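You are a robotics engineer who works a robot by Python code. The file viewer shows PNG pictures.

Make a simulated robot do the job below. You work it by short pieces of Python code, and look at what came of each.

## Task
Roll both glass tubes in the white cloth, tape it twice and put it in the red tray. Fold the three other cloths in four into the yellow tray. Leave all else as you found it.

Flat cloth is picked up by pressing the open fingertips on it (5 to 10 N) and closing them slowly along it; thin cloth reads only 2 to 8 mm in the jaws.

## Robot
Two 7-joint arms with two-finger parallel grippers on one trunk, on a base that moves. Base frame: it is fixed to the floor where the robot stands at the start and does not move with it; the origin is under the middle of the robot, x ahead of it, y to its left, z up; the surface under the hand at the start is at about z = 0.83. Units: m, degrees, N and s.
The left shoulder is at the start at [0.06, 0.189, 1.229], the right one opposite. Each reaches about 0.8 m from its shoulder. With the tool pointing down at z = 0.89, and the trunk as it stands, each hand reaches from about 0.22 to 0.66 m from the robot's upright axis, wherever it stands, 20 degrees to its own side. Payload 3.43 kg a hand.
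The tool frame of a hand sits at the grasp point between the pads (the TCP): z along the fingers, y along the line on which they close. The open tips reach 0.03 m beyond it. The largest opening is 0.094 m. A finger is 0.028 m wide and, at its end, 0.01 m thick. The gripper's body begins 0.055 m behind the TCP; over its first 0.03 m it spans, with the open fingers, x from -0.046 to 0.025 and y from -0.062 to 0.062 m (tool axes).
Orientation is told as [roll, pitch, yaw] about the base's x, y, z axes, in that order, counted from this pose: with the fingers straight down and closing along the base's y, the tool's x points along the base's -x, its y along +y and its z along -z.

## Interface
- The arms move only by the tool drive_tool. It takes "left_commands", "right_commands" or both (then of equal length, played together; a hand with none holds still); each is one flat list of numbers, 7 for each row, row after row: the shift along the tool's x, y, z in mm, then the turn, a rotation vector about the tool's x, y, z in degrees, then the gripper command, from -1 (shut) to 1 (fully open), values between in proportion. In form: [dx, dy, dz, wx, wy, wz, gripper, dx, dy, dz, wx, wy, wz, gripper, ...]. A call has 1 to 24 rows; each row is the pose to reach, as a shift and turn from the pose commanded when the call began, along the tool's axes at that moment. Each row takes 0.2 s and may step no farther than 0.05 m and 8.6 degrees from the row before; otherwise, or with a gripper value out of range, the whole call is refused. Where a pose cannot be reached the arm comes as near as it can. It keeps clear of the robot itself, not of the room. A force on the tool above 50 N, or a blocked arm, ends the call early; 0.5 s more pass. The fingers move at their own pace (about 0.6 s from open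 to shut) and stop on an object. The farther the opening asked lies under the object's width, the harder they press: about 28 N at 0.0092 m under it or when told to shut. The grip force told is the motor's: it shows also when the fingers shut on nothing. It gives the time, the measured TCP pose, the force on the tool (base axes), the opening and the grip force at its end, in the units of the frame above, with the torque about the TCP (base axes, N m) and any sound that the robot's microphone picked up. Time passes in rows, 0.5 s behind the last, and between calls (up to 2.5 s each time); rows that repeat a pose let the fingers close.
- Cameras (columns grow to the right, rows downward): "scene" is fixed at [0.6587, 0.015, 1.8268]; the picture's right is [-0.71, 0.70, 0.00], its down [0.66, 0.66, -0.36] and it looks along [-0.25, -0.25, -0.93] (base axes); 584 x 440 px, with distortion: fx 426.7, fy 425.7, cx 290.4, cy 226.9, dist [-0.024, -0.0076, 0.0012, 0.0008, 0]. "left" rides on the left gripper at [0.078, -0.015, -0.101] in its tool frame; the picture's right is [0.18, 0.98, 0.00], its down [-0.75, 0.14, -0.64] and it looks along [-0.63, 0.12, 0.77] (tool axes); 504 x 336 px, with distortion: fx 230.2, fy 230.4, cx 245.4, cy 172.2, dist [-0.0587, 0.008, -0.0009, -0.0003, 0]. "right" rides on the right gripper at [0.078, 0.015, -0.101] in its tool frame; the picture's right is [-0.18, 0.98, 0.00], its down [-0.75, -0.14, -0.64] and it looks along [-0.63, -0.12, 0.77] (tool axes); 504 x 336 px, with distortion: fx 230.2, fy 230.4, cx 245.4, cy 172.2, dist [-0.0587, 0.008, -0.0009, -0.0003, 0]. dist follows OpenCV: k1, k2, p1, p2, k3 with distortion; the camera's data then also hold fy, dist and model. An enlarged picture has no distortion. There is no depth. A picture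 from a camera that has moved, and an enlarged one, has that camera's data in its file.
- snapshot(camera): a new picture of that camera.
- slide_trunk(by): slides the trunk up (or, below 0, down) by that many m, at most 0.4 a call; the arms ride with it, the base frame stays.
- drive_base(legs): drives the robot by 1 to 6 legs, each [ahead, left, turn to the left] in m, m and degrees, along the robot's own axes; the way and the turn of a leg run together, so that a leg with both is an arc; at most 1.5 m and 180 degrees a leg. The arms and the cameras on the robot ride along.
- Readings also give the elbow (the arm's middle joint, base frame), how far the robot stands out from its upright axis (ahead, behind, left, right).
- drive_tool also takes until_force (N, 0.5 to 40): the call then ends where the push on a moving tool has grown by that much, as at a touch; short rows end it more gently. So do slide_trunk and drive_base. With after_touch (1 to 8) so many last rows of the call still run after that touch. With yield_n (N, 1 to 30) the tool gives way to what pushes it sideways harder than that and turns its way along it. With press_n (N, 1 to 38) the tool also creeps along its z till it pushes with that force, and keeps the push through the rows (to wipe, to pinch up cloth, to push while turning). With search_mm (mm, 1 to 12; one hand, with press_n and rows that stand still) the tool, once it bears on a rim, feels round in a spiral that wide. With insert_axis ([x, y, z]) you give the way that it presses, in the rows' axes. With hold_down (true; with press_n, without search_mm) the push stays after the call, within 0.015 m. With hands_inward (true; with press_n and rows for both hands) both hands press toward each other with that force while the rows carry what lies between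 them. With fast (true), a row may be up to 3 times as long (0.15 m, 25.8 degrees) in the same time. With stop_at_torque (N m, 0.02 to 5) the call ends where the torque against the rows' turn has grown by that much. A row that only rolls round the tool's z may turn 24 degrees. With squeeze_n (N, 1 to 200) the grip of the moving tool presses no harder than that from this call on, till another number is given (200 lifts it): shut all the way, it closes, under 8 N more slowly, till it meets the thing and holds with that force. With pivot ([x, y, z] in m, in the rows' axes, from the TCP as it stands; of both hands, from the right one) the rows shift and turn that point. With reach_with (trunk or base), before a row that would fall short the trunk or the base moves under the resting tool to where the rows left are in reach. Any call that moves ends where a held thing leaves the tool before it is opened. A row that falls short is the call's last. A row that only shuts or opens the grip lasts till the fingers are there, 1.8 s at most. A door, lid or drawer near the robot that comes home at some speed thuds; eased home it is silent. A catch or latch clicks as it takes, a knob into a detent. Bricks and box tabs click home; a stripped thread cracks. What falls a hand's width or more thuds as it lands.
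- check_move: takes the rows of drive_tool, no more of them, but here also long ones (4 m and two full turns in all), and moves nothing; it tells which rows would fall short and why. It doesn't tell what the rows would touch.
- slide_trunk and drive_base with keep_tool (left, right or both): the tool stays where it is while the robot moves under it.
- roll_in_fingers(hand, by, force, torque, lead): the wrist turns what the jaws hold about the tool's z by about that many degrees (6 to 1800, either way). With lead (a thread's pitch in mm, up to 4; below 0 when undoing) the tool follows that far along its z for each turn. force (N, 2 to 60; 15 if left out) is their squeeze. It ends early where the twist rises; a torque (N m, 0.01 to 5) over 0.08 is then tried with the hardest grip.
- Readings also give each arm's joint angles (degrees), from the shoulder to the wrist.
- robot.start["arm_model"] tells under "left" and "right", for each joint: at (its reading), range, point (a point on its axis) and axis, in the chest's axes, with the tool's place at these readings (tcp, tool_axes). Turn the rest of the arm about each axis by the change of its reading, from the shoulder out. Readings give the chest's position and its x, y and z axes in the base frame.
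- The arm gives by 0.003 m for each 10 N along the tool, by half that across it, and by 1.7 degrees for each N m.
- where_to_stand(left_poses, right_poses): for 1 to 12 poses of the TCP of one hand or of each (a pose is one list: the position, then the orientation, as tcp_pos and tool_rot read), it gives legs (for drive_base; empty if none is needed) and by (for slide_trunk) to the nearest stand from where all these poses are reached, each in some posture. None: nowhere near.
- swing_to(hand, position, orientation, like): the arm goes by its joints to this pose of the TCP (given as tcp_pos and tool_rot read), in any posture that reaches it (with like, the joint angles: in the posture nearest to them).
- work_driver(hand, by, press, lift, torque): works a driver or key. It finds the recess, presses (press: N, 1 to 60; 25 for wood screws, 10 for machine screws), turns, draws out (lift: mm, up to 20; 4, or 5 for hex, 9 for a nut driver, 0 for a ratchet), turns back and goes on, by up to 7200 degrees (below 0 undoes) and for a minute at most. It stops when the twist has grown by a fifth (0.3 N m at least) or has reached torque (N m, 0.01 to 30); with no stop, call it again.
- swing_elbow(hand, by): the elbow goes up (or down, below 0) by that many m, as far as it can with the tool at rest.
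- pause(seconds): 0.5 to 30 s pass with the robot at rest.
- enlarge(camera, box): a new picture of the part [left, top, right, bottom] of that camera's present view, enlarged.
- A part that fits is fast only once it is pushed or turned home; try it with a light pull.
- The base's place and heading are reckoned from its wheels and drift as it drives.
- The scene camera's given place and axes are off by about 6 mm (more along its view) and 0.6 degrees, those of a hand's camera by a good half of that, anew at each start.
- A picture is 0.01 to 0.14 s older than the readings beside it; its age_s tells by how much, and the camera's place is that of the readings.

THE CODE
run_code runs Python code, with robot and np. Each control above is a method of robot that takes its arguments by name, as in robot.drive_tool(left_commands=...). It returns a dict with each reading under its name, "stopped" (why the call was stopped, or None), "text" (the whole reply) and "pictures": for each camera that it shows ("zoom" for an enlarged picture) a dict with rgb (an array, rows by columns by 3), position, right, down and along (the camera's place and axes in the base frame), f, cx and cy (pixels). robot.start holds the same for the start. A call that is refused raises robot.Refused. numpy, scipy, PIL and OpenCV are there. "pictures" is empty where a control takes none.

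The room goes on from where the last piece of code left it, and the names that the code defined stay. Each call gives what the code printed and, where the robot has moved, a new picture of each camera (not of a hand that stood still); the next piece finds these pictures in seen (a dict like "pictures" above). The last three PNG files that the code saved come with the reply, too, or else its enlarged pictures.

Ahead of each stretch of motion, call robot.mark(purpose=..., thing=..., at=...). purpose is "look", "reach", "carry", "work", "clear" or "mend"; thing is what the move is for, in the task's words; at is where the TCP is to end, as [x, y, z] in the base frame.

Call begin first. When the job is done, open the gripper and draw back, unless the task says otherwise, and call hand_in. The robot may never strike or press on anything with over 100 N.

Request:
begin()

```text
The code runs in /workdir/runs/start0.
time: 0.0
left_tcp_pos: [0.3896, 0.1331, 1.0713]
left_tool_rot: [-0.3, 0.3, 0.2]
left_wrist_force: [0.0, 0.0, 0.0]
left_ft_torque: [0.0, 0.0, 0.0]
left_opening: 0.0939
left_grasp_force: 0.1
left_joint angles: [-9.2, 13.0, 24.8, 110.1, 0.7, 32.3, 8.9]
left_elbow: [0.218, 0.1629, 1.488]
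right_tcp_pos: [0.321, -0.4354, 1.0634]
right_tool_rot: [0.1, 0.4, -0.2]
right_wrist_force: [0.0, 0.0, 0.0]
right_ft_torque: [0.0, 0.0, 0.0]
right_opening: 0.0939
right_grasp_force: 0.1
right_joint angles: [43.3, 12.8, 33.0, 98.7, -0.3, 35.8, -42.9]
right_elbow: [0.1862, -0.3078, 1.4691]
trunk travel left (down, up): [-0.801, 0.189]
robot x, y, heading: [-0.0008, -0.0008, 0.2]
stands out: [0.44, 0.23, 0.26, 0.5]
chest position: [0.0015, -0.001, 1.2282]
chest axes: [[1.0, 0.0, -0.0012], [0.0, 1.0, 0.0008], [0.0012, -0.0008, 1.0]]
at 0 s; pictures: scene, right, left
```

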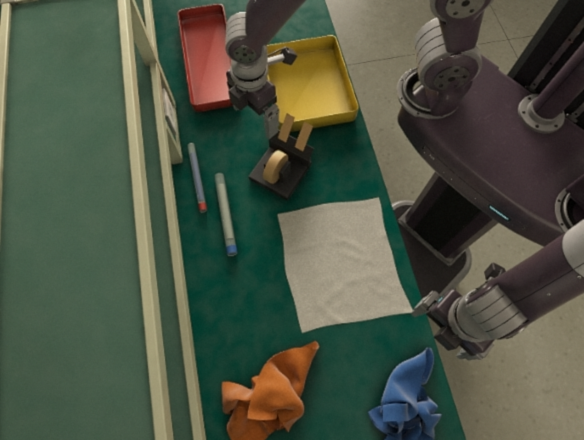

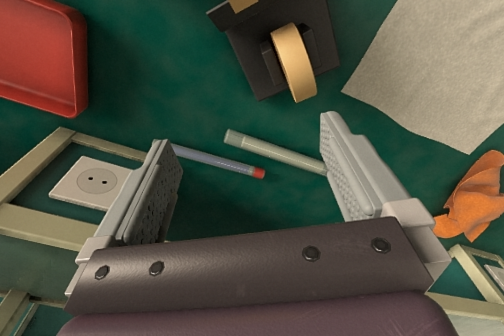

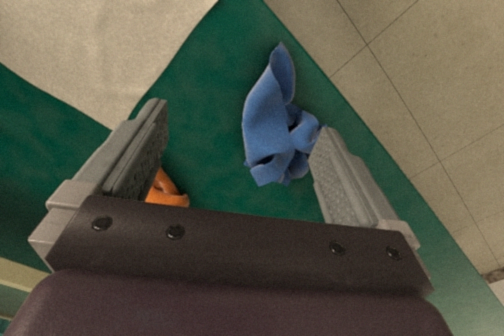

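```python
import numpy as np, cv2
from PIL import Image
print(robot.start.keys())
for k,v in robot.start['pictures'].items():
    print(k,{a:(b if a!='rgb' else b.shape) for a,b in v.items()})
print(robot.start['arm_model'])
print(robot.start['text'])
sc=robot.start['pictures']['scene']['rgb']
Image.fromarray(sc).resize((584*2,440*2),Image.LANCZOS).save('s0.png')
print([m for m in dir(robot) if not m.startswith('_')])
```

```text
dict_keys(['stopped', 'text', 'time', 'left_tcp_pos', 'left_tool_rot', 'left_wrist_force', 'left_ft_torque', 'left_opening', 'left_grasp_force', 'left_joint angles', 'left_elbow', 'right_tcp_pos', 'right_tool_rot', 'right_wrist_force', 'right_ft_torque', 'right_opening', 'right_grasp_force', 'right_joint angles', 'right_elbow', 'trunk travel left (down, up)', 'robot x, y, heading', 'stands out', 'chest position', 'chest axes', 'pictures', 'arm_model'])
scene {'position': array([0.6587, 0.015 , 1.8268]), 'right': array([-0.7114,  0.7028,  0.    ]), 'down': array([ 0.6563,  0.6644, -0.3577]), 'along': array([-0.2514, -0.2545, -0.9338]), 'f': 426.7, 'cx': 290.4, 'cy': 226.9, 'fy': 425.7, 'dist': array([-0.024 , -0.0076,  0.0012,  0.0008,  0.    ]), 'model': 'radial', 'age_s': 0.035, 'rgb': (440, 584, 3)}
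right {'position': array([ 0.2432, -0.4219,  1.1652]), 'right': array([1.868e-01, 9.824e-01, 5.000e-04]), 'down': array([ 0.7574, -0.1443,  0.6368]), 'along': array([ 0.6257, -0.1186, -0.771 ]), 'f': 230.2, 'cx': 245.4, 'cy': 172.2, 'fy': 230.4, 'dist': array([-0.0587,  0.008 , -0.0009, -0.0003,  0.    ]), 'model': 'radial', 'age_s': 0.033, 'rgb': (336, 504, 3)}
left {'position': array([0.3128, 0.1186, 1.1738]), 'right': array([-0.1883,  0.9821, -0.004 ]), 'down': array([0.7566, 0.1477, 0.6369]), 'along': array([ 0.6261,  0.1169, -0.7709]), 'f': 230.2, 'cx': 245.4, 'cy': 172.2, 'fy': 230.4, 'dist': array([-0.0587,  0.008 , -0.0009, -0.0003,  0.    ]), 'model': 'radial', 'age_s': 0.02, 'rgb': (336, 504, 3)}
{'left': {'at': [-9.22, 13.01, 24.78, 110.09, 0.72, 32.34, 8.85], 'range': [[-129.0, 129.0], [-18.0, 155.0], [-26.0, 95.0], [2.0, 147.0], [-164.0, 164.0], [-115.0, 55.0], [-172.0, 172.0]], 'point': [[0.0587, 0.1898, -0.0997], [0.0585, 0.1898, 0.0003], [0.0936, 0.1842, 0.155], [0.2166, 0.1644, 0.2594], [0.2911, 0.1522, 0.2047], [0.3878, 0.1364, 0.049], [0.3876, 0.1359, -0.021]], 'axis': [[-0.0012, 0.0008, 1.0], [0.1602, 0.9871, -0.0006], [0.1602, 0.9871, -0.0006], [0.1602, 0.9871, -0.0006], [-0.5259, 0.0859, 0.8462], [0.1497, 0.9887, -0.0073], [0.0035, 0.0069, 1.0]], 'slides': [False, False, False, False, False, False, False], 'tcp': [0.3871, 0.135, -0.156], 'tool_axes': [[-1.0, -0.0042, 0.0035], [-0.0043, 1.0, -0.0069], [-0.0035, -0.0069, -1.0]]}, 'right': {'at': [43.3, 12.79, 33.02, 98.68, -0.28, 35.78, -42.9], 'range': [[-129.0, 129.0], [-18.0, 155.0], [-26.0, 95.0], [2.0, 147.0], [-164.0, 164.0], [-115.0, 55.0], [-172.0, 172.0]], 'point': [[0.0587, -0.1879, -0.0994], [0.0585, -0.1878, 0.0006], [0.0839, -0.2118, 0.1555], [0.1843, -0.3064, 0.2415], [0.2415, -0.3603, 0.1913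], [0.3194, -0.4337, 0.0418], [0.3191, -0.4337, -0.0282]], 'axis': [[0.0012, -0.0008, -1.0], [0.6859, 0.7277, 0.0002], [0.6859, 0.7277, 0.0002], [0.6859, 0.7277, 0.0002], [0.4238, -0.3992, -0.8131], [0.683, 0.7304, -0.0026], [-0.004, 0.0002, -1.0]], 'slides': [False, False, False, False, False, False, False], 'tcp': [0.3186, -0.4336, -0.1632], 'tool_axes': [[-1.0, 0.003, 0.004], [0.003, 1.0, 0.0002], [-0.004, 0.0002, -1.0]]}}
time: 0.0
left_tcp_pos: [0.3896, 0.1331, 1.0713]
left_tool_rot: [-0.3, 0.3, 0.2]
left_wrist_force: [0.0, 0.0, 0.0]
left_ft_torque: [0.0, 0.0, 0.0]
left_opening: 0.0939
left_grasp_force: 0.1
left_joint angles: [-9.2, 13.0, 24.8, 110.1, 0.7, 32.3, 8.9]
left_elbow: [0.218, 0.1629, 1.488]
right_tcp_pos: [0.321, -0.4354, 1.0634]
right_tool_rot: [0.1, 0.4, -0.2]
right_wrist_force: [0.0, 0.0, 0.0]
right_ft_torque: [0.0, 0.0, 0.0]
right_opening: 0.0939
right_grasp_force: 0.1
right_joint angles: [43.3, 12.8, 33.0, 98.7, -0.3, 35.8, -42.9]
right_elbow: [0.1862, -0.3078, 1.4691]
trunk travel left (down, up): [-0.801, 0.189]
robot x, y, heading: [-0.0008, -0.0008, 0.2]
stands out: [0.44, 0.23, 0.26, 0.5]
chest position: [0.0015, -0.001, 1.2282]
chest axes: [[1.0, 0.0, -0.0012], [0.0, 1.0, 0.0008], [0.0012, -0.0008, 1.0]]
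['Refused', 'start']
at 0 s; pictures: s0.png
```

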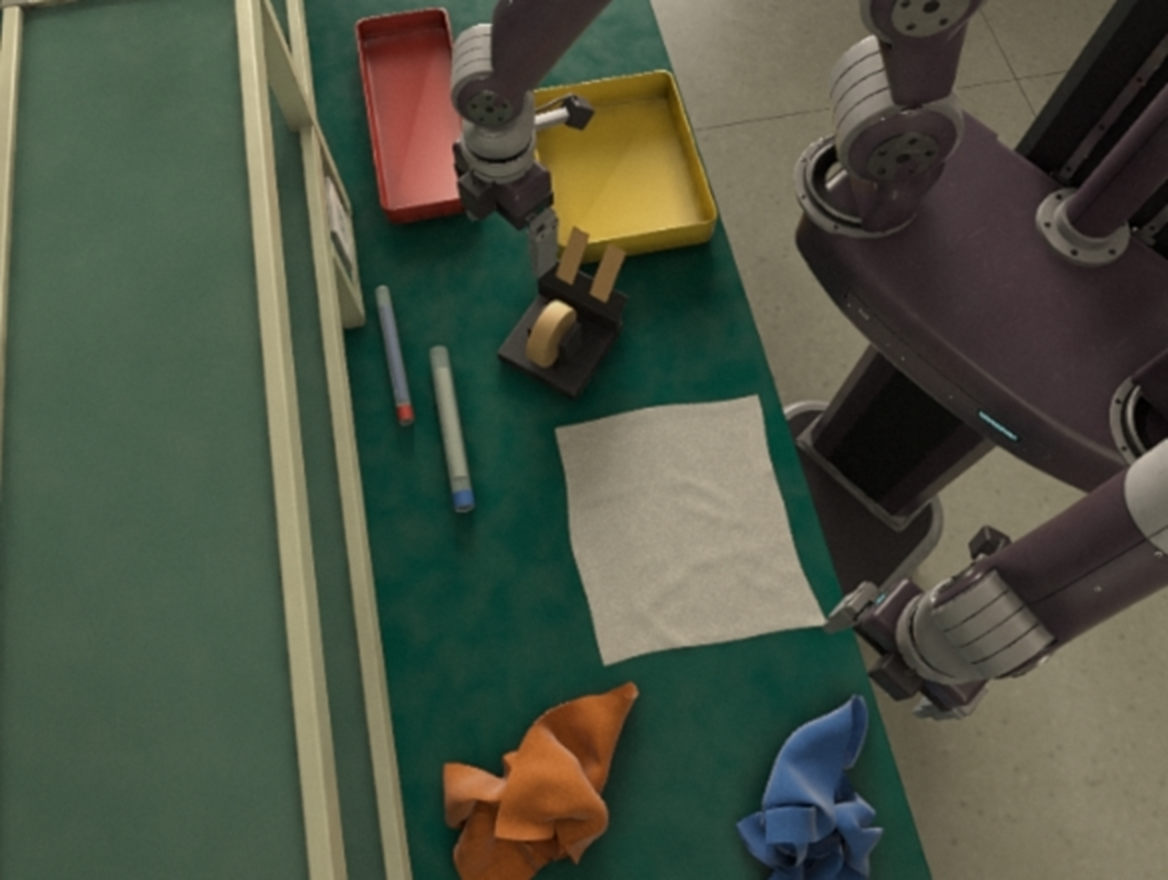

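```python
from scipy.spatial.transform import Rotation as Rot
from PIL import ImageDraw
def K(p):
    return np.array([[p['f'],0,p['cx']],[0,p.get('fy',p['f']),p['cy']],[0,0,1.]])
def D(p):
    return np.array(p.get('dist',np.zeros(5)),float)
def Rc(p): return np.array([p['right'],p['down'],p['along']],float)
def proj(p,P):
    P=np.asarray(P,float); sh=P.shape[:-1]
    c=(P.reshape(-1,3)-p['position'])@Rc(p).T
    z=np.where(c[:,2]>1e-3,c[:,2],np.nan)
    x=c[:,0]/z;y=c[:,1]/z
    k1,k2,p1,p2,k3=D(p); r2=x*x+y*y
    r2c=np.where(r2<3,r2,np.nan)
    f=1+k1*r2c+k2*r2c**2+k3*r2c**3
    xd=x*f+2*p1*x*y+p2*(r2+2*x*x); yd=y*f+p1*(r2+2*y*y)+2*p2*x*y
    k=K(p)
    return np.stack([k[0,0]*xd+k[0,2],k[1,1]*yd+k[1,2]],-1).reshape(sh+(2,))
def ray(p,uv):
    n=cv2.undistortPointsIter(np.array(uv,float).reshape(-1,1,2),K(p),D(p),None,None,(3,50,1e-9)).reshape(-1,2)
    d=np.c_[n,np.ones(len(n))]@Rc(p)
    return d/np.linalg.norm(d,axis=1,keepdims=True)
def hit(p,uv,z=0.83):
    d=ray(p,uv); t=(z-p['position'][2])/d[:,2]
    r=p['position']+d*t[:,None]
    return r[0] if np.ndim(uv)==1 else r
def tri(obs):
    A=np.zeros((3,3));b=np.zeros(3)
    for p,uv in obs:
        d=ray(p,uv)[0];M=np.eye(3)-np.outer(d,d);A+=M;b+=M@p['position']
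    X=np.linalg.solve(A,b)
    return X,[np.round(proj(p,X)-uv,1) for p,uv in obs]
def ortho(p,x0,x1,y0,y1,z=0.83,res=0.001,grid=0.05,name=None):
    # up = +x, left = +y
    xs=np.arange(x1,x0,-res); ys=np.arange(y1,y0,-res)
    X,Y=np.meshgrid(xs,ys,indexing='ij')
    uv=proj(p,np.stack([X,Y,np.full_like(X,z)],-1))
    uv=np.nan_to_num(uv,nan=-10).astype(np.float32)
    im=cv2.remap(np.ascontiguousarray(p['rgb']),uv[...,0],uv[...,1],cv2.INTER_CUBIC)
    I=Image.fromarray(im); d=ImageDraw.Draw(I,'RGBA')
    if grid:
        for x in np.arange(np.ceil(x0/grid)*grid,x1,grid):
            r=(x1-x)/res; d.line([(0,r),(I.size[0],r)],fill=(255,255,255,60)); d.text((2,r),f'{x:.2f}',fill=(255,255,0,255))
        for y in np.arange(np.ceil(y0/grid)*grid,y1,grid):
            c=(y1-y)/res; d.line([(c,0),(c,I.size[1])],fill=(255,255,255,60)); d.text((c,2),f'{y:.2f}',fill=(255,255,0,255))
    if name: I.save(name)
    return I
P0=robot.start['pictures']
ortho(P0['scene'],-0.3,1.2,-0.9,0.7,res=0.0015,grid=0.1,name='o1.png')
ortho(P0['left'],-0.1,1.2,-0.5,1.0,res=0.0015,grid=0.1,name='o2.png')
ortho(P0['right'],-0.1,1.2,-1.0,0.3,res=0.0015,grid=0.1,name='o3.png')
```

```text
at 0 s; pictures: o1.png, o2.png, o3.png
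```

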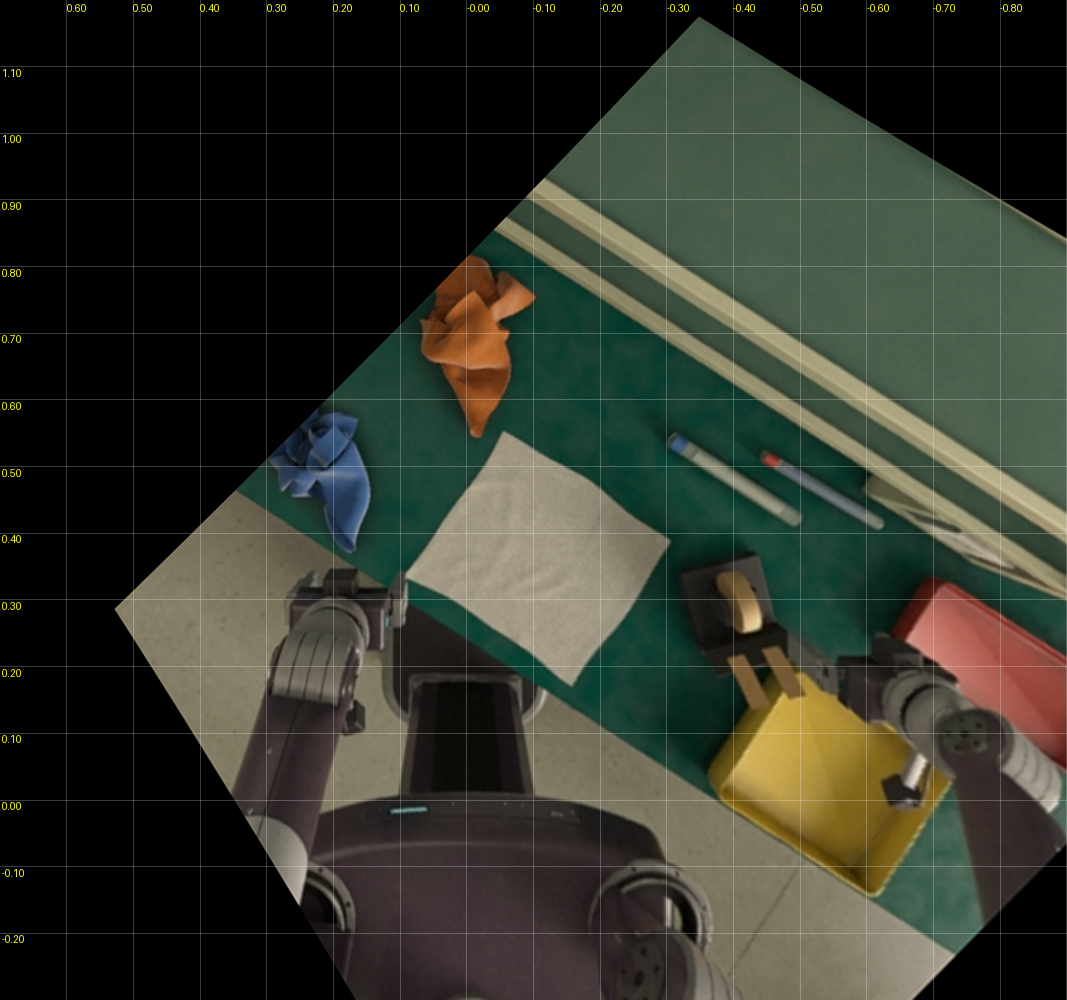

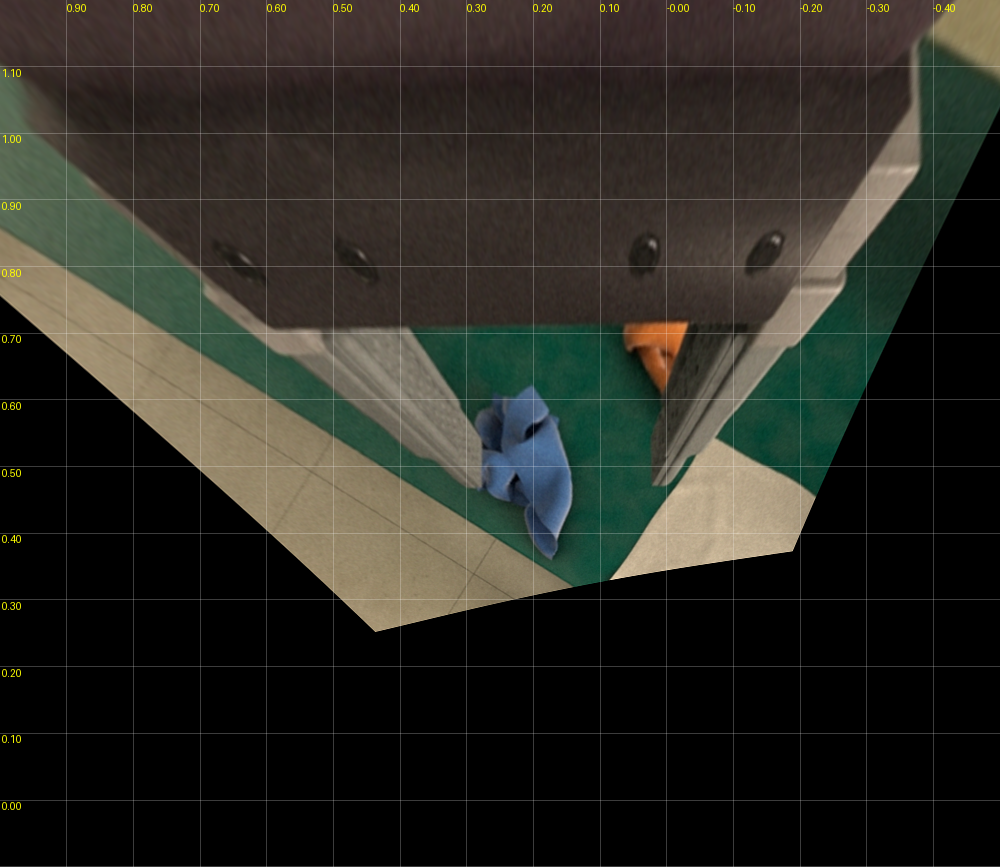

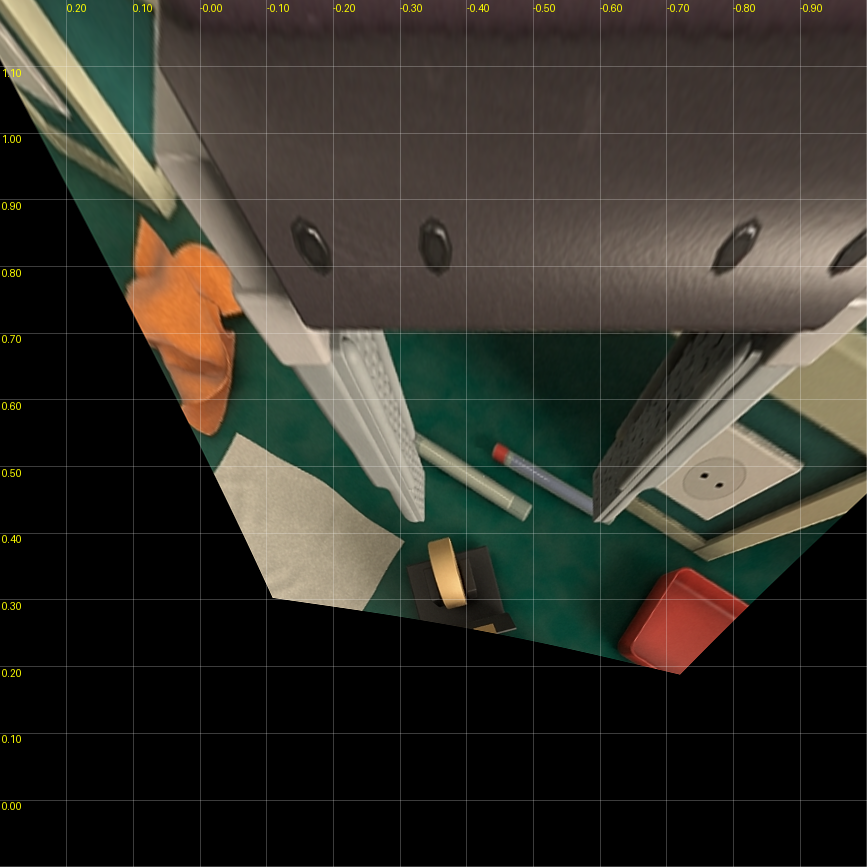

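```python
def zoom(cam,box,name=None):
    r=robot.enlarge(camera=cam,box=box); p=r['pictures']['zoom']
    if name: Image.fromarray(p['rgb']).save(name)
    return p
z1=zoom('scene',[230,100,340,210],'z1.png')
z2=zoom('scene',[200,325,460,440],'z2.png')
z3=zoom('scene',[165,130,295,270],'z3.png')
print({a:(b if a!='rgb' else b.shape) for a,b in z1.items()})
```

```text
{'position': array([0.6587, 0.015 , 1.8268]), 'right': array([-0.7114,  0.7028,  0.    ]), 'down': array([ 0.6563,  0.6644, -0.3577]), 'along': array([-0.2514, -0.2545, -0.9338]), 'f': 1705.4, 'cx': 313.7, 'cy': 510.6, 'age_s': 0.035, 'rgb': (443, 584, 3)}
at 0 s; pictures: z1.png, z2.png, z3.png
```

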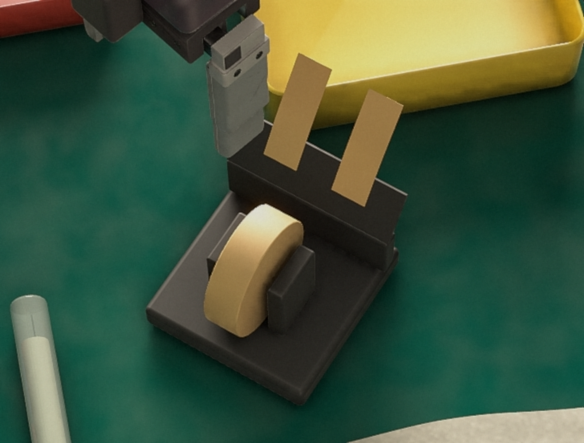

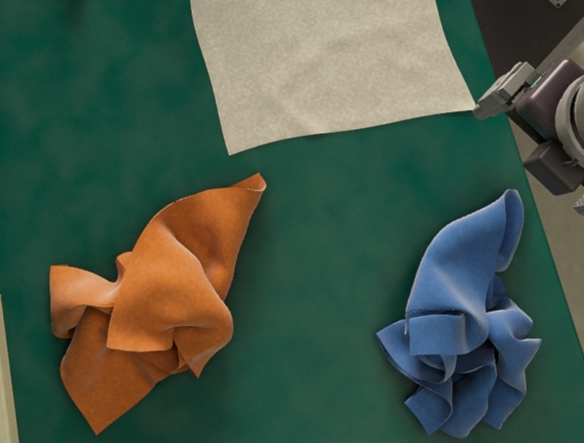

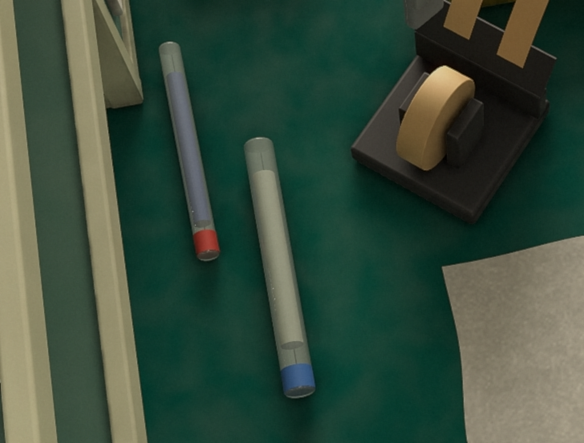

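```python
for c in ['right','left']:
    Image.fromarray(P0[c]['rgb']).resize((504*2,336*2),Image.LANCZOS).save(f'{c}0.png')
z4=zoom('scene',[100,0,380,210],'z4.png')
```

```text
at 0 s; pictures: right0.png, left0.png, z4.png
```

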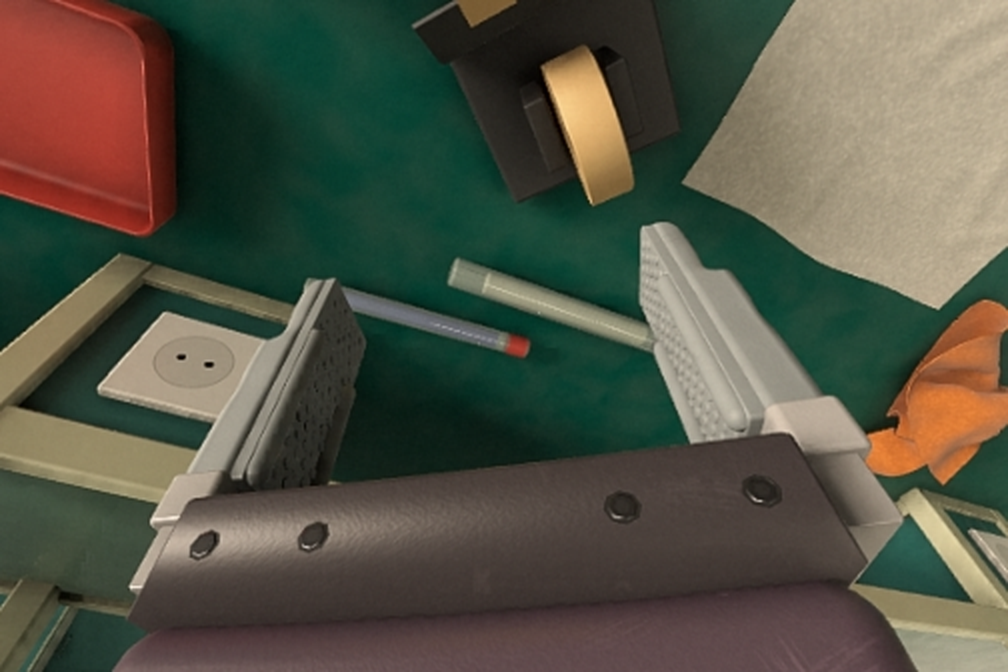

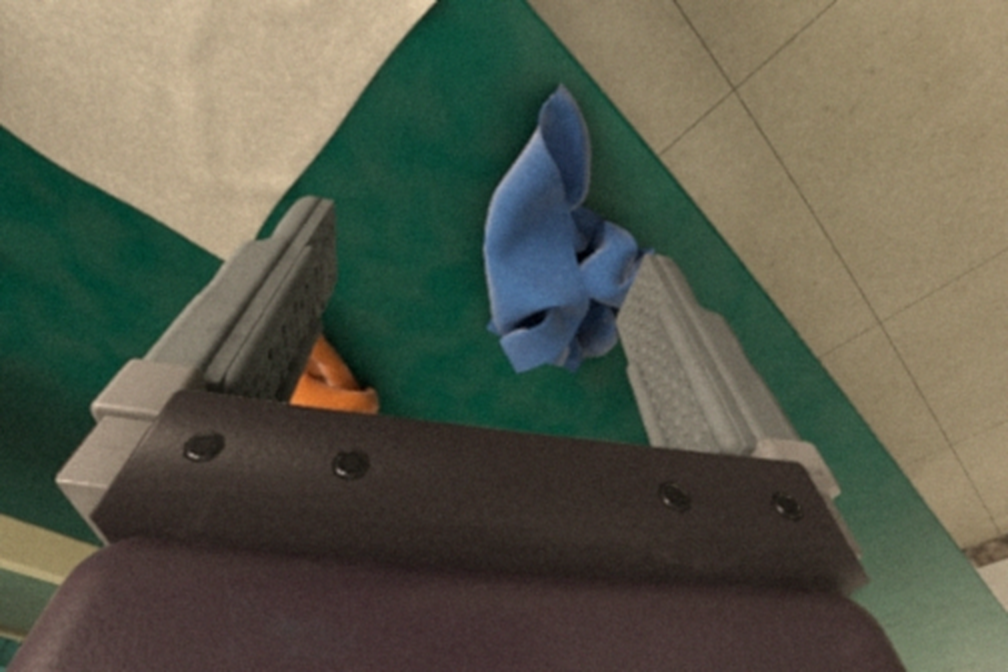

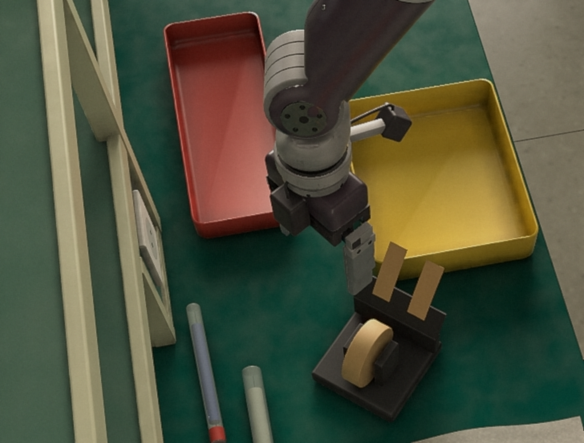

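```python
S=P0['scene'];RC=P0['right'];LC=P0['left']
e=hit(S,[[325.5,1],[465,438]]); print(e)
d=e[1]-e[0]; ang=np.degrees(np.arctan2(d[0],d[1])); print(ang)
TH=-ang
def Rz(t):
    t=np.radians(t);return np.array([[np.cos(t),-np.sin(t),0],[np.sin(t),np.cos(t),0],[0,0,1]])
def T(P): return np.asarray(P,float)@Rz(TH)      # base -> table
def B(P): return np.asarray(P,float)@Rz(TH).T    # table -> base
np.set_printoptions(precision=4,suppress=True,linewidth=150)
print('edge',T(e))
def tt(name,obs):
    X,r=tri(obs);print(name,T(X),r);return X
tt('white far right',[(S,(556/2,429/2)),(RC,(682/2,182/2))])
tt('white far left',[(S,(605/2,665/2)),(RC,(938/2,309/2))])
tt('red cap',[(z3,(207,243)),(RC,(517/2,346/2))])
tt('big tube end',[(z3,(259,143)),(RC,(453/2,271/2))])
tt('disp corner',[(z1,(303,402)),(RC,(680/2,130/2))])
tt('disp corner2',[(z1,(147,314)),(RC,(516/2,201/2))])
tt('blue tip',[(z2,(512,189)),(LC,(561/2,85/2))])
tt('frame foot',[(z4,(104,140)),(RC,(123/2,255/2))])
tt('socket corner',[(z4,(134,191)),(RC,(98/2,390/2))])
tt('red tray corner',[(z4,(198,228)),(RC,(147/2,233/2))])
print('white',T(hit(S,np.array([[556,429],[605,665],[827,624],[758,396]])/2)))
print('cam',T(S['position']))
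def orthoT(p,a0,a1,b0,b1,z=0.83,res=0.001,grid=0.05,name=None):
    q=dict(p)
    for k in ['position','right','down','along']: q[k]=T(p[k])
    return ortho(q,a0,a1,b0,b1,z,res,grid,name)
orthoT(S,0.1,1.0,-0.9,0.7,res=0.00125,name='o1.png');
```

```text
[[-0.23028989 -0.72679058  0.83      ]
 [ 0.46448074  0.34460655  0.83      ]]
32.962263819126015
edge [[ 0.2022 -0.7351  0.83  ]
 [ 0.2022  0.5419  0.83  ]]
white far right [ 0.4917 -0.0433  0.828 ] [array([-0.3, -0. ]), array([ 0.4, -0.4])]
white far left [0.4926 0.2563 0.8291] [array([-0., -0.]), array([0., 0.])]
red cap [ 0.6736 -0.0974  0.8413] [array([-0.4, -0.3]), array([ 0.1, -0.1])]
big tube end [ 0.62   -0.1776  0.843 ] [array([-0.8, -0.6]), array([ 0.4, -0.3])]
disp corner [ 0.4605 -0.0728  0.8406] [array([-1.3, -0.1]), array([ 0.4, -0.5])]
disp corner2 [ 0.5473 -0.1543  0.8423] [array([-2. , -0.8]), array([ 0.7, -0.7])]
blue tip [0.2104 0.3482 0.803 ] [array([1. , 0.9]), array([-0.9, -0.2])]
frame foot [ 0.7365 -0.4778  0.8692] [array([25.9, 40.6]), array([-38.6,  14.9])]
socket corner [ 0.7137 -0.3759  0.9671] [array([-0.2, -0.8]), array([ 0.8, -0.2])]
red tray corner [ 0.6585 -0.3941  0.8632] [array([-1.7, -3.6]), array([ 3.7, -0.8])]
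white [[ 0.4911 -0.0423  0.83  ]
 [ 0.4926  0.2564  0.83  ]
 [ 0.2296  0.2632  0.83  ]
 [ 0.2279 -0.035   0.83  ]]
cam [0.5445 0.371  1.8268]
at 0 s; pictures: o1.png
```

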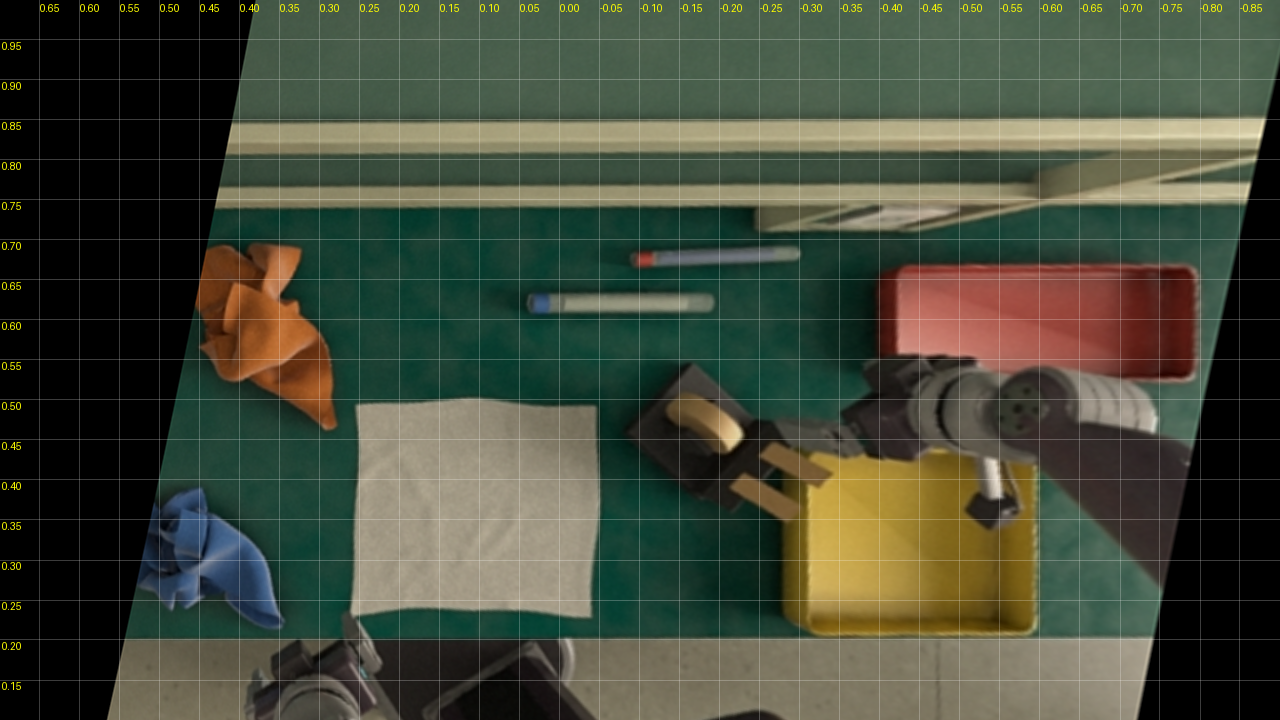

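```python
def az(p,uv):
    d=T(ray(p,uv)[0]);o=T(p['position']);return o[[0,2]],d[[0,2]]
def inter(l1,l2):
    t=np.linalg.solve(np.c_[l1[1],-l2[1]],l2[0]-l1[0]);return l1[0]+t[0]*l1[1]
cs=T(S['position'])[[0,2]]
for nm,p,uv in [('r low1',RC,(12/2,405/2)),('r low2',RC,(185/2,455/2)),('r up1',RC,(2/2,466/2)),('r up2',RC,(160/2,501/2)),('r far',RC,(130/2,603/2)),('r far2',RC,(20/2,580/2)),('rr',RC,(870/2,585/2)),('rr2',RC,(1000/2,602/2)),('rr3',RC,(1000/2,634/2)),('l1',LC,(2/2,514/2)),('l2',LC,(2/2,560/2)),('l3',LC,(2/2,622/2))]:
    print(nm,[ (ap,inter(az(p,uv),(cs,np.array([ap,0.83])-cs)).round(3)) for ap in (0.742,0.768,0.81,0.848)])
print(T(hit(RC,np.array([[150,265],[295,300],[123,255]])/2)))
print(T(hit(RC,np.array([[912,490]])/2)))
z5=zoom('right',[0,110,180,336],'z5.png')
z6=zoom('right',[380,180,504,336],'z6.png')
z7=zoom('left',[380,200,504,336],'z7.png')
```

```text
r low1 [(0.742, array([0.709, 0.996])), (0.768, array([0.734, 0.98 ])), (0.81, array([0.777, 0.954])), (0.848, array([0.818, 0.929]))]
r low2 [(0.742, array([0.708, 1.001])), (0.768, array([0.733, 0.986])), (0.81, array([0.775, 0.961])), (0.848, array([0.816, 0.936]))]
r up1 [(0.742, array([0.701, 1.036])), (0.768, array([0.724, 1.024])), (0.81, array([0.763, 1.006])), (0.848, array([0.8  , 0.988]))]
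r up2 [(0.742, array([0.701, 1.035])), (0.768, array([0.725, 1.024])), (0.81, array([0.763, 1.005])), (0.848, array([0.8  , 0.987]))]
r far [(0.742, array([0.691, 1.089])), (0.768, array([0.711, 1.083])), (0.81, array([0.745, 1.073])), (0.848, array([0.777, 1.063]))]
r far2 [(0.742, array([0.691, 1.088])), (0.768, array([0.712, 1.082])), (0.81, array([0.746, 1.071])), (0.848, array([0.777, 1.062]))]
rr [(0.742, array([0.711, 0.988])), (0.768, array([0.736, 0.972])), (0.81, array([0.779, 0.945])), (0.848, array([0.821, 0.918]))]
rr2 [(0.742, array([0.713, 0.979])), (0.768, array([0.739, 0.961])), (0.81, array([0.783, 0.932])), (0.848, array([0.826, 0.903]))]
rr3 [(0.742, array([0.704, 1.022])), (0.768, array([0.728, 1.009])), (0.81, array([0.768, 0.988])), (0.848, array([0.806, 0.967]))]
l1 [(0.742, array([0.709, 0.995])), (0.768, array([0.733, 0.987])), (0.81, array([0.772, 0.973])), (0.848, array([0.808, 0.961]))]
l2 [(0.742, array([0.703, 1.028])), (0.768, array([0.725, 1.021])), (0.81, array([0.762, 1.011])), (0.848, array([0.796, 1.001]))]
l3 [(0.742, array([0.695, 1.067])), (0.768, array([0.716, 1.063])), (0.81, array([0.75 , 1.055])), (0.848, array([0.781, 1.048]))]
[[ 0.7185 -0.4183  0.83  ]
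 [ 0.7082 -0.2962  0.83  ]
 [ 0.7167 -0.4401  0.83  ]]
[[0.7123 0.5207 0.83  ]]
at 0 s; pictures: z5.png, z6.png, z7.png
```

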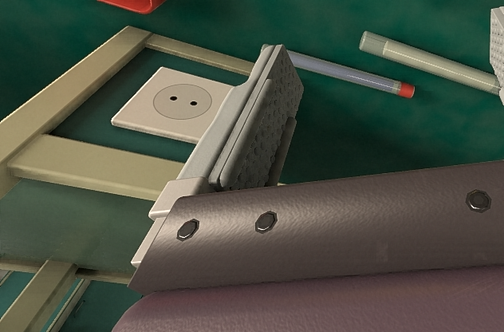

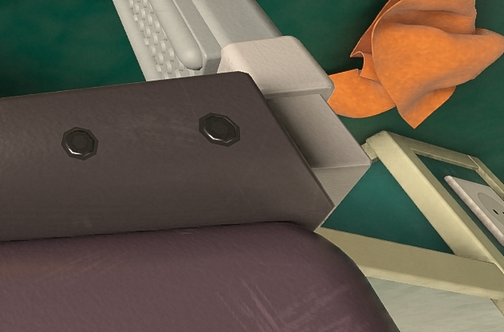

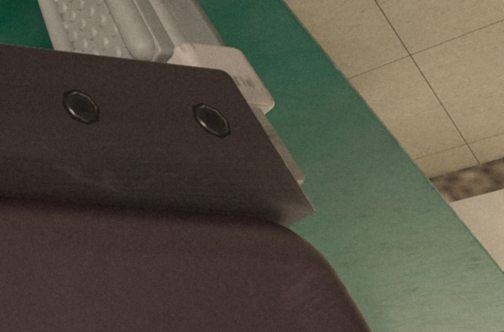

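```python
z8=zoom('scene',[205,338,335,436],'z8.png')
z9=zoom('scene',[340,342,470,440],'z9.png')
z10=zoom('scene',[250,190,440,335],'z10.png')
```

```text
at 0 s; pictures: z8.png, z9.png, z10.png
```

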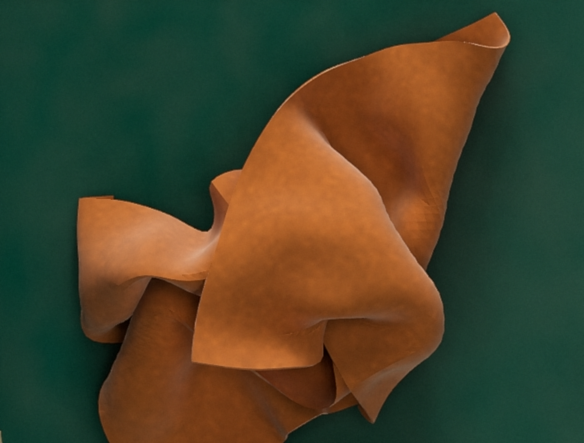

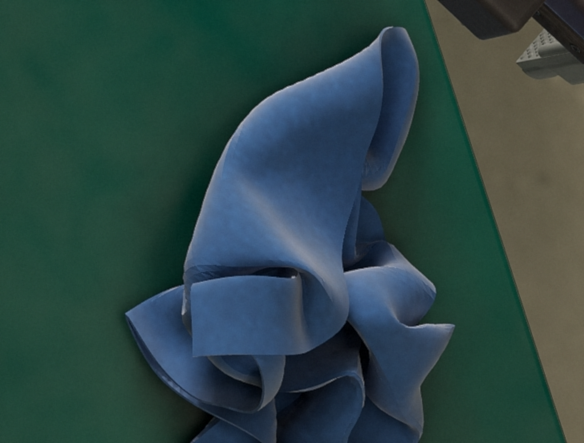

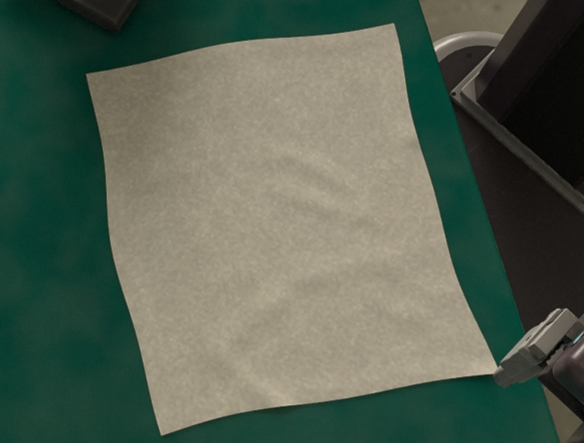

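```python
from scipy.interpolate import PchipInterpolator
from scipy.spatial.transform import Slerp
from scipy.optimize import least_squares
R0=np.diag([-1.,1,-1])
ST={'r':robot.start}
def upd(r):
    if 'left_tcp_pos' in r: ST['r']=r
    return r
def pose(h,r=None):
    r=r or ST['r']
    R=Rot.from_euler('xyz',r[h+'_tool_rot'],degrees=True).as_matrix()@R0
    return T(r[h+'_tcp_pos']), Rz(TH).T@R
def mkR(yaw=0,lean=0,side=0):
    # table frame. lean>0: fingers point away from the robot; side>0: fingers point to the left
    return (Rot.from_euler('x',side,degrees=True)*Rot.from_euler('y',-lean,degrees=True)*Rot.from_euler('z',yaw,degrees=True)).as_matrix()@R0
def told(p,R):
    return list(map(float,B(p)))+list(map(float,Rot.from_matrix(Rz(TH)@R@R0).as_euler('xyz',degrees=True)))
def G(w): return float(np.clip(w/0.094*2-1,-1,1))
GR={'left':0.094,'right':0.094}
def plan(W,v=0.04,w=7.5,ease=True,start=None):
    # W: hand -> list of (pos,R,opening); None keeps the value before
    H=list(W); n=len(W[H[0]]); Q={}
    for h in H:
        p,R=(start or {}).get(h) or pose(h); g=GR[h]; L=[(np.array(p),R,g)]
        for wp in W[h]:
            p=p if wp[0] is None else np.array(wp[0],float); R=R if wp[1] is None else wp[1]; g=g if wp[2] is None else wp[2]
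            L.append((p,R,g))
        Q[h]=L
    vs=np.broadcast_to(v,(n,))
    cost=[max(max(np.linalg.norm(Q[h][i+1][0]-Q[h][i][0])/vs[i],np.degrees(Rot.from_matrix(Q[h][i][1].T@Q[h][i+1][1]).magnitude())/w,abs(Q[h][i+1][2]-Q[h][i][2])/0.035,0.05) for h in H) for i in range(n)]
    s=np.r_[0,np.cumsum(cost)]; ss=np.linspace(0,s[-1],800); F={}
    seg=np.clip(np.searchsorted(s,ss[1:])-1,0,n-1); c=np.diff(ss)*0.3
    for h in H:
        fp=PchipInterpolator(s,np.array([q[0] for q in Q[h]])); fr=Slerp(s,Rot.from_matrix([q[1] for q in Q[h]])); gs=[q[2] for q in Q[h]]
        F[h]=(fp,fr,gs); rr=fr(ss)
        c=np.maximum(c,np.linalg.norm(np.diff(fp(ss),axis=0),axis=1)/vs[seg]); c=np.maximum(c,np.degrees((rr[:-1].inv()*rr[1:]).magnitude())/w)
        c=np.maximum(c,np.abs(np.diff(np.interp(ss,s,gs)))/0.035)
    C=np.r_[0,np.cumsum(c)]
    if ease and C[-1]>2: N=int(np.ceil(C[-1]+1.0)); st=np.ones(N); st[0]=0.55; st[-1]=0.45
    else: N=max(1,int(np.ceil(C[-1]))); st=np.ones(N)
    u=np.clip(np.interp(np.cumsum(st)/st.sum()*C[-1],C,ss),0,s[-1])
    return {h:[(F[h][0](x),F[h][1](x).as_matrix(),float(np.interp(x,s,F[h][2]))) for x in u] for h in H}
def rows(L,p0,R0_):
    o=[]
    for p,R,g in L: o+=list(R0_.T@(p-p0)*1000)+list(np.degrees(Rot.from_matrix(R0_.T@R).as_rotvec()))+[G(g)]
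    return [float(x) for x in o]
def show(r=None,H=('left','right')):
    r=r or ST['r']
    for h in H:
        p,R=pose(h,r)
        print(h,'p',p.round(4),'z',R[:,2].round(2),'y',R[:,1].round(2),'F',T(r[h+'_wrist_force']).round(1),'open',r[h+'_opening'],'grip',r[h+'_grasp_force'],'q',r[h+'_joint angles'])
    if r.get('stopped'): print('STOPPED',r['stopped'])
    for k in r:
        if 'sound' in k or 'heard' in k: print(k,r[k])
def play(Pl,start=None,quiet=False,**kw):
    H=list(Pl); N=len(Pl[H[0]]); ref={h:(start or {}).get(h) or pose(h) for h in H}
    k=int(np.ceil(N/24)); cuts=np.linspace(0,N,k+1).round().astype(int)
    for i0,i1 in zip(cuts[:-1],cuts[1:]):
        r=upd(robot.drive_tool(**{h+'_commands':rows(Pl[h][i0:i1],*ref[h]) for h in H},**kw))
        for h in H: GR[h]=Pl[h][i1-1][2]; ref[h]=Pl[h][i1-1][:2]
        if r['stopped']: break
    if not quiet: show(r,H)
    return r
def go(left=None,right=None,v=0.04,w=7.5,hold=0,ease=True,start=None,quiet=False,**kw):
    W={h:x for h,x in (('left',left),('right',right)) if x is not None}
    Pl=plan(W,v,w,ease,start)
    for h in Pl: Pl[h]+= [Pl[h][-1]]*hold
    return play(Pl,start,quiet,**kw)
def chk(left=None,right=None,v=0.04,w=7.5):
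    W={h:x for h,x in (('left',left),('right',right)) if x is not None}
    Pl=plan(W,v,w); N=len(next(iter(Pl.values()))); idx=np.unique(np.linspace(0,N-1,min(N,24)).round().astype(int))
    r=robot.check_move(**{h+'_commands':rows([Pl[h][i] for i in idx],*pose(h)) for h in Pl}); print(N,'rows:',r['text']); return r
def mark(purpose,thing,p): robot.mark(purpose=purpose,thing=thing,at=[float(x) for x in B(p)])
# own arm model
AM=robot.start['arm_model']
def fk(h,q):
    m=AM[h]; M=np.eye(4); pts=[]
    for i in range(7):
        R=Rot.from_rotvec(np.array(m['axis'][i])/np.linalg.norm(m['axis'][i])*np.radians(q[i]-m['at'][i])).as_matrix(); p=np.array(m['point'][i])
        pts.append(M[:3,:3]@p+M[:3,3]); A=np.eye(4);A[:3,:3]=R;A[:3,3]=p-R@p;M=M@A
    return M[:3,:3]@m['tcp']+M[:3,3], M[:3,:3]@np.array(m['tool_axes']).T, np.array(pts)
def ik(h,p,R,chest,q0=None):
    m=AM[h]; rg=np.array(m['range']); q0=np.array(m['at'] if q0 is None else q0,float)
    def f(q):
        a,b,_=fk(h,q); return np.r_[(a+chest-p)*1000,np.degrees(Rot.from_matrix(b.T@R).as_rotvec())*3,(q-q0)*0.003]
    s=least_squares(f,np.clip(q0,rg[:,0]+3,rg[:,1]-3),bounds=(rg[:,0]+2,rg[:,1]-2)); return s.x.round(0),round(float(np.linalg.norm(s.fun[:6])),1)
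for ch in ([-0.02,0.10,1.228],[-0.02,0.10,1.15]):
    ch=np.array(ch)
    print(ik('right',np.array([0.62,-0.075,0.855]),mkR(90,10),ch), ik('right',np.array([0.668,-0.19,0.855]),mkR(90,25),ch),ik('right',np.array([0.25,0.03,0.86]),mkR(90,0),ch),ik('left',np.array([0.25,0.19,0.86]),mkR(-90,0),ch))
show()
z=zoom('right',[290,90,450,230],'z1.png')
z=zoom('left',[40,80,200,220],'z2.png')
```

```text
(array([ -1.,  85.,   6.,  38.,  -0.,  40., -88.]), 0.0) (array([  11.,   93.,    3.,   31.,    9.,   30., -108.]), 0.0) (array([-29.,  29.,  60.,  98.,  -1.,  -6., -60.]), 0.0) (array([-25.,  35.,  51., 106.,   0., -11., -65.]), 0.0)
(array([ -1.,  70.,  11.,  47.,  -0.,  42., -88.]), 0.0) (array([  11.,   74.,   11.,   41.,    9.,   29., -108.]), 0.0) (array([-29.,  12.,  56., 109.,   1.,   3., -62.]), 0.0) (array([-25.,  20.,  44., 118.,   0.,  -3., -65.]), 0.0)
left p [0.2545 0.3237 1.0713] z [-0.   -0.01 -1.  ] y [-0.55  0.84 -0.01] F [0. 0. 0.] open 0.0939 grip 0.1 q [-9.2, 13.0, 24.8, 110.1, 0.7, 32.3, 8.9]
right p [ 0.5062 -0.1907  1.0634] z [-0.01 -0.   -1.  ] y [-0.54  0.84  0.  ] F [0. 0. 0.] open 0.0939 grip 0.1 q [43.3, 12.8, 33.0, 98.7, -0.3, 35.8, -42.9]
at 0 s; pictures: z1.png, z2.png
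```

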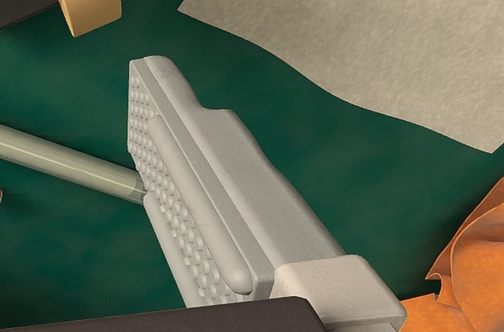

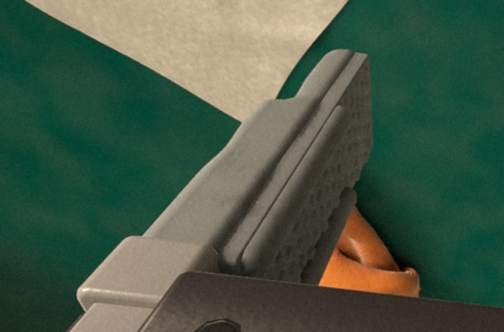

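```python
def basepose():
    x,y,h=ST['r']['robot x, y, heading']; return T([x,y,0])[:2],h-TH
def leg_to(a,b,hd=0):
    p,h=basepose(); d=Rz(h).T@np.array([a-p[0],b-p[1],0]); t=np.radians(hd-h)
    V=np.eye(2) if abs(t)<1e-4 else np.array([[np.sin(t),-(1-np.cos(t))],[1-np.cos(t),np.sin(t)]])/t
    w=np.linalg.solve(V,d[:2]); return [float(w[0]),float(w[1]),float(hd-h)]
lg=leg_to(-0.02,0.10); print(lg)
mark('reach','glass tube',[0.30,-0.335,1.063])
r=upd(robot.drive_base(legs=[lg])); print(r['text']); show(); print(basepose())
```

```text
[0.010050551794056567, 0.10398768452965329, -33.16226381912602]
time: 2.4
left_tcp_pos: [0.4388, -0.0029, 1.0713]
left_tool_rot: [-0.3, 0.4, -32.6]
left_wrist_force: [0.3, 0.0, 0.0]
left_ft_torque: [0.01, 0.05, 0.0]
left_opening: 0.0939
left_grasp_force: 0.1
left_joint angles: [-9.2, 13.0, 24.8, 110.1, 0.6, 32.4, 8.9]
left_elbow: [0.311, 0.1151, 1.4879]
right_tcp_pos: [0.0727, -0.4433, 1.0636]
right_tool_rot: [0.1, 0.4, -33.0]
right_wrist_force: [0.1, -0.2, 0.3]
right_ft_torque: [0.02, 0.01, 0.0]
right_opening: 0.0939
right_grasp_force: 0.1
right_joint angles: [43.3, 12.7, 33.0, 98.7, -0.3, 35.9, -42.9]
right_elbow: [0.0292, -0.2629, 1.47]
trunk travel left (down, up): [-0.801, 0.189]
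robot x, y, heading: [0.0398, 0.0959, -32.8]
stands out: [0.44, 0.26, 0.26, 0.5]
chest position: [0.0403, 0.0948, 1.2286]
chest axes: [[0.8401, -0.5424, -0.001], [0.5424, 0.8401, 0.0006], [0.0005, -0.001, 1.0]]
left p [0.3697 0.2363 1.0713] z [-0.01 -0.01 -1.  ] y [-0.01  1.   -0.01] F [0.3 0.2 0. ] open 0.0939 grip 0.1 q [-9.2, 13.0, 24.8, 110.1, 0.6, 32.4, 8.9]
right p [ 0.3022 -0.3324  1.0636] z [-0.01  0.   -1.  ] y [0. 1. 0.] F [ 0.2 -0.1  0.3] open 0.0939 grip 0.1 q [43.3, 12.7, 33.0, 98.7, -0.3, 35.9, -42.9]
(array([-0.0188,  0.1021]), np.float64(0.16226381912601795))
at 2 s; pictures: scene, right, left
```

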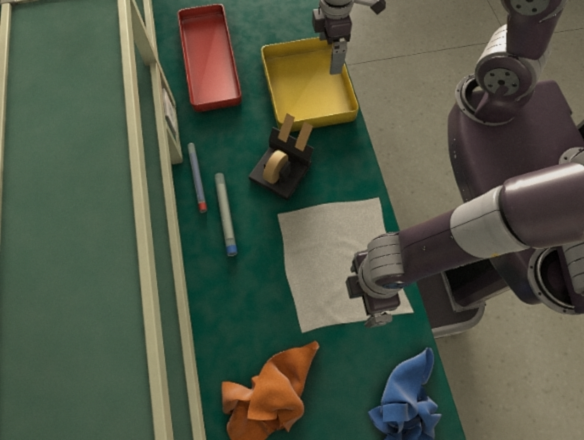

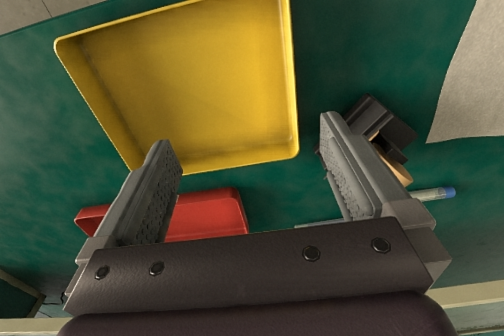

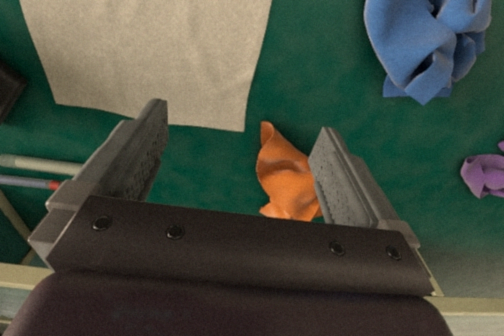

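```python
S1,RC1,LC1=seen['scene'],seen['right'],seen['left']
print('white L',T(hit(LC1,[[245,131],[55,103]])), 'R',T(hit(RC1,[[426,142]])))
print('purple',T(hit(LC1,[[462,172],[490,175]],0.84)))
za=zoom('right',[300,80,430,190],'z1.png')
zb=zoom('scene',[240,105,335,180],'z2.png')
zc=zoom('scene',[160,135,300,265])
orthoT(zc,0.57,0.73,-0.33,0.08,z=0.841,res=0.0004,grid=0.02,name='o1.png');
```

```text
white L [[ 0.4835  0.2569  0.83  ]
 [ 0.4897 -0.054   0.83  ]] R [[ 0.4894 -0.0438  0.83  ]]
purple [[0.4812 0.6924 0.84  ]
 [0.4761 0.7598 0.84  ]]
at 2 s; pictures: z1.png, z2.png, o1.png
```

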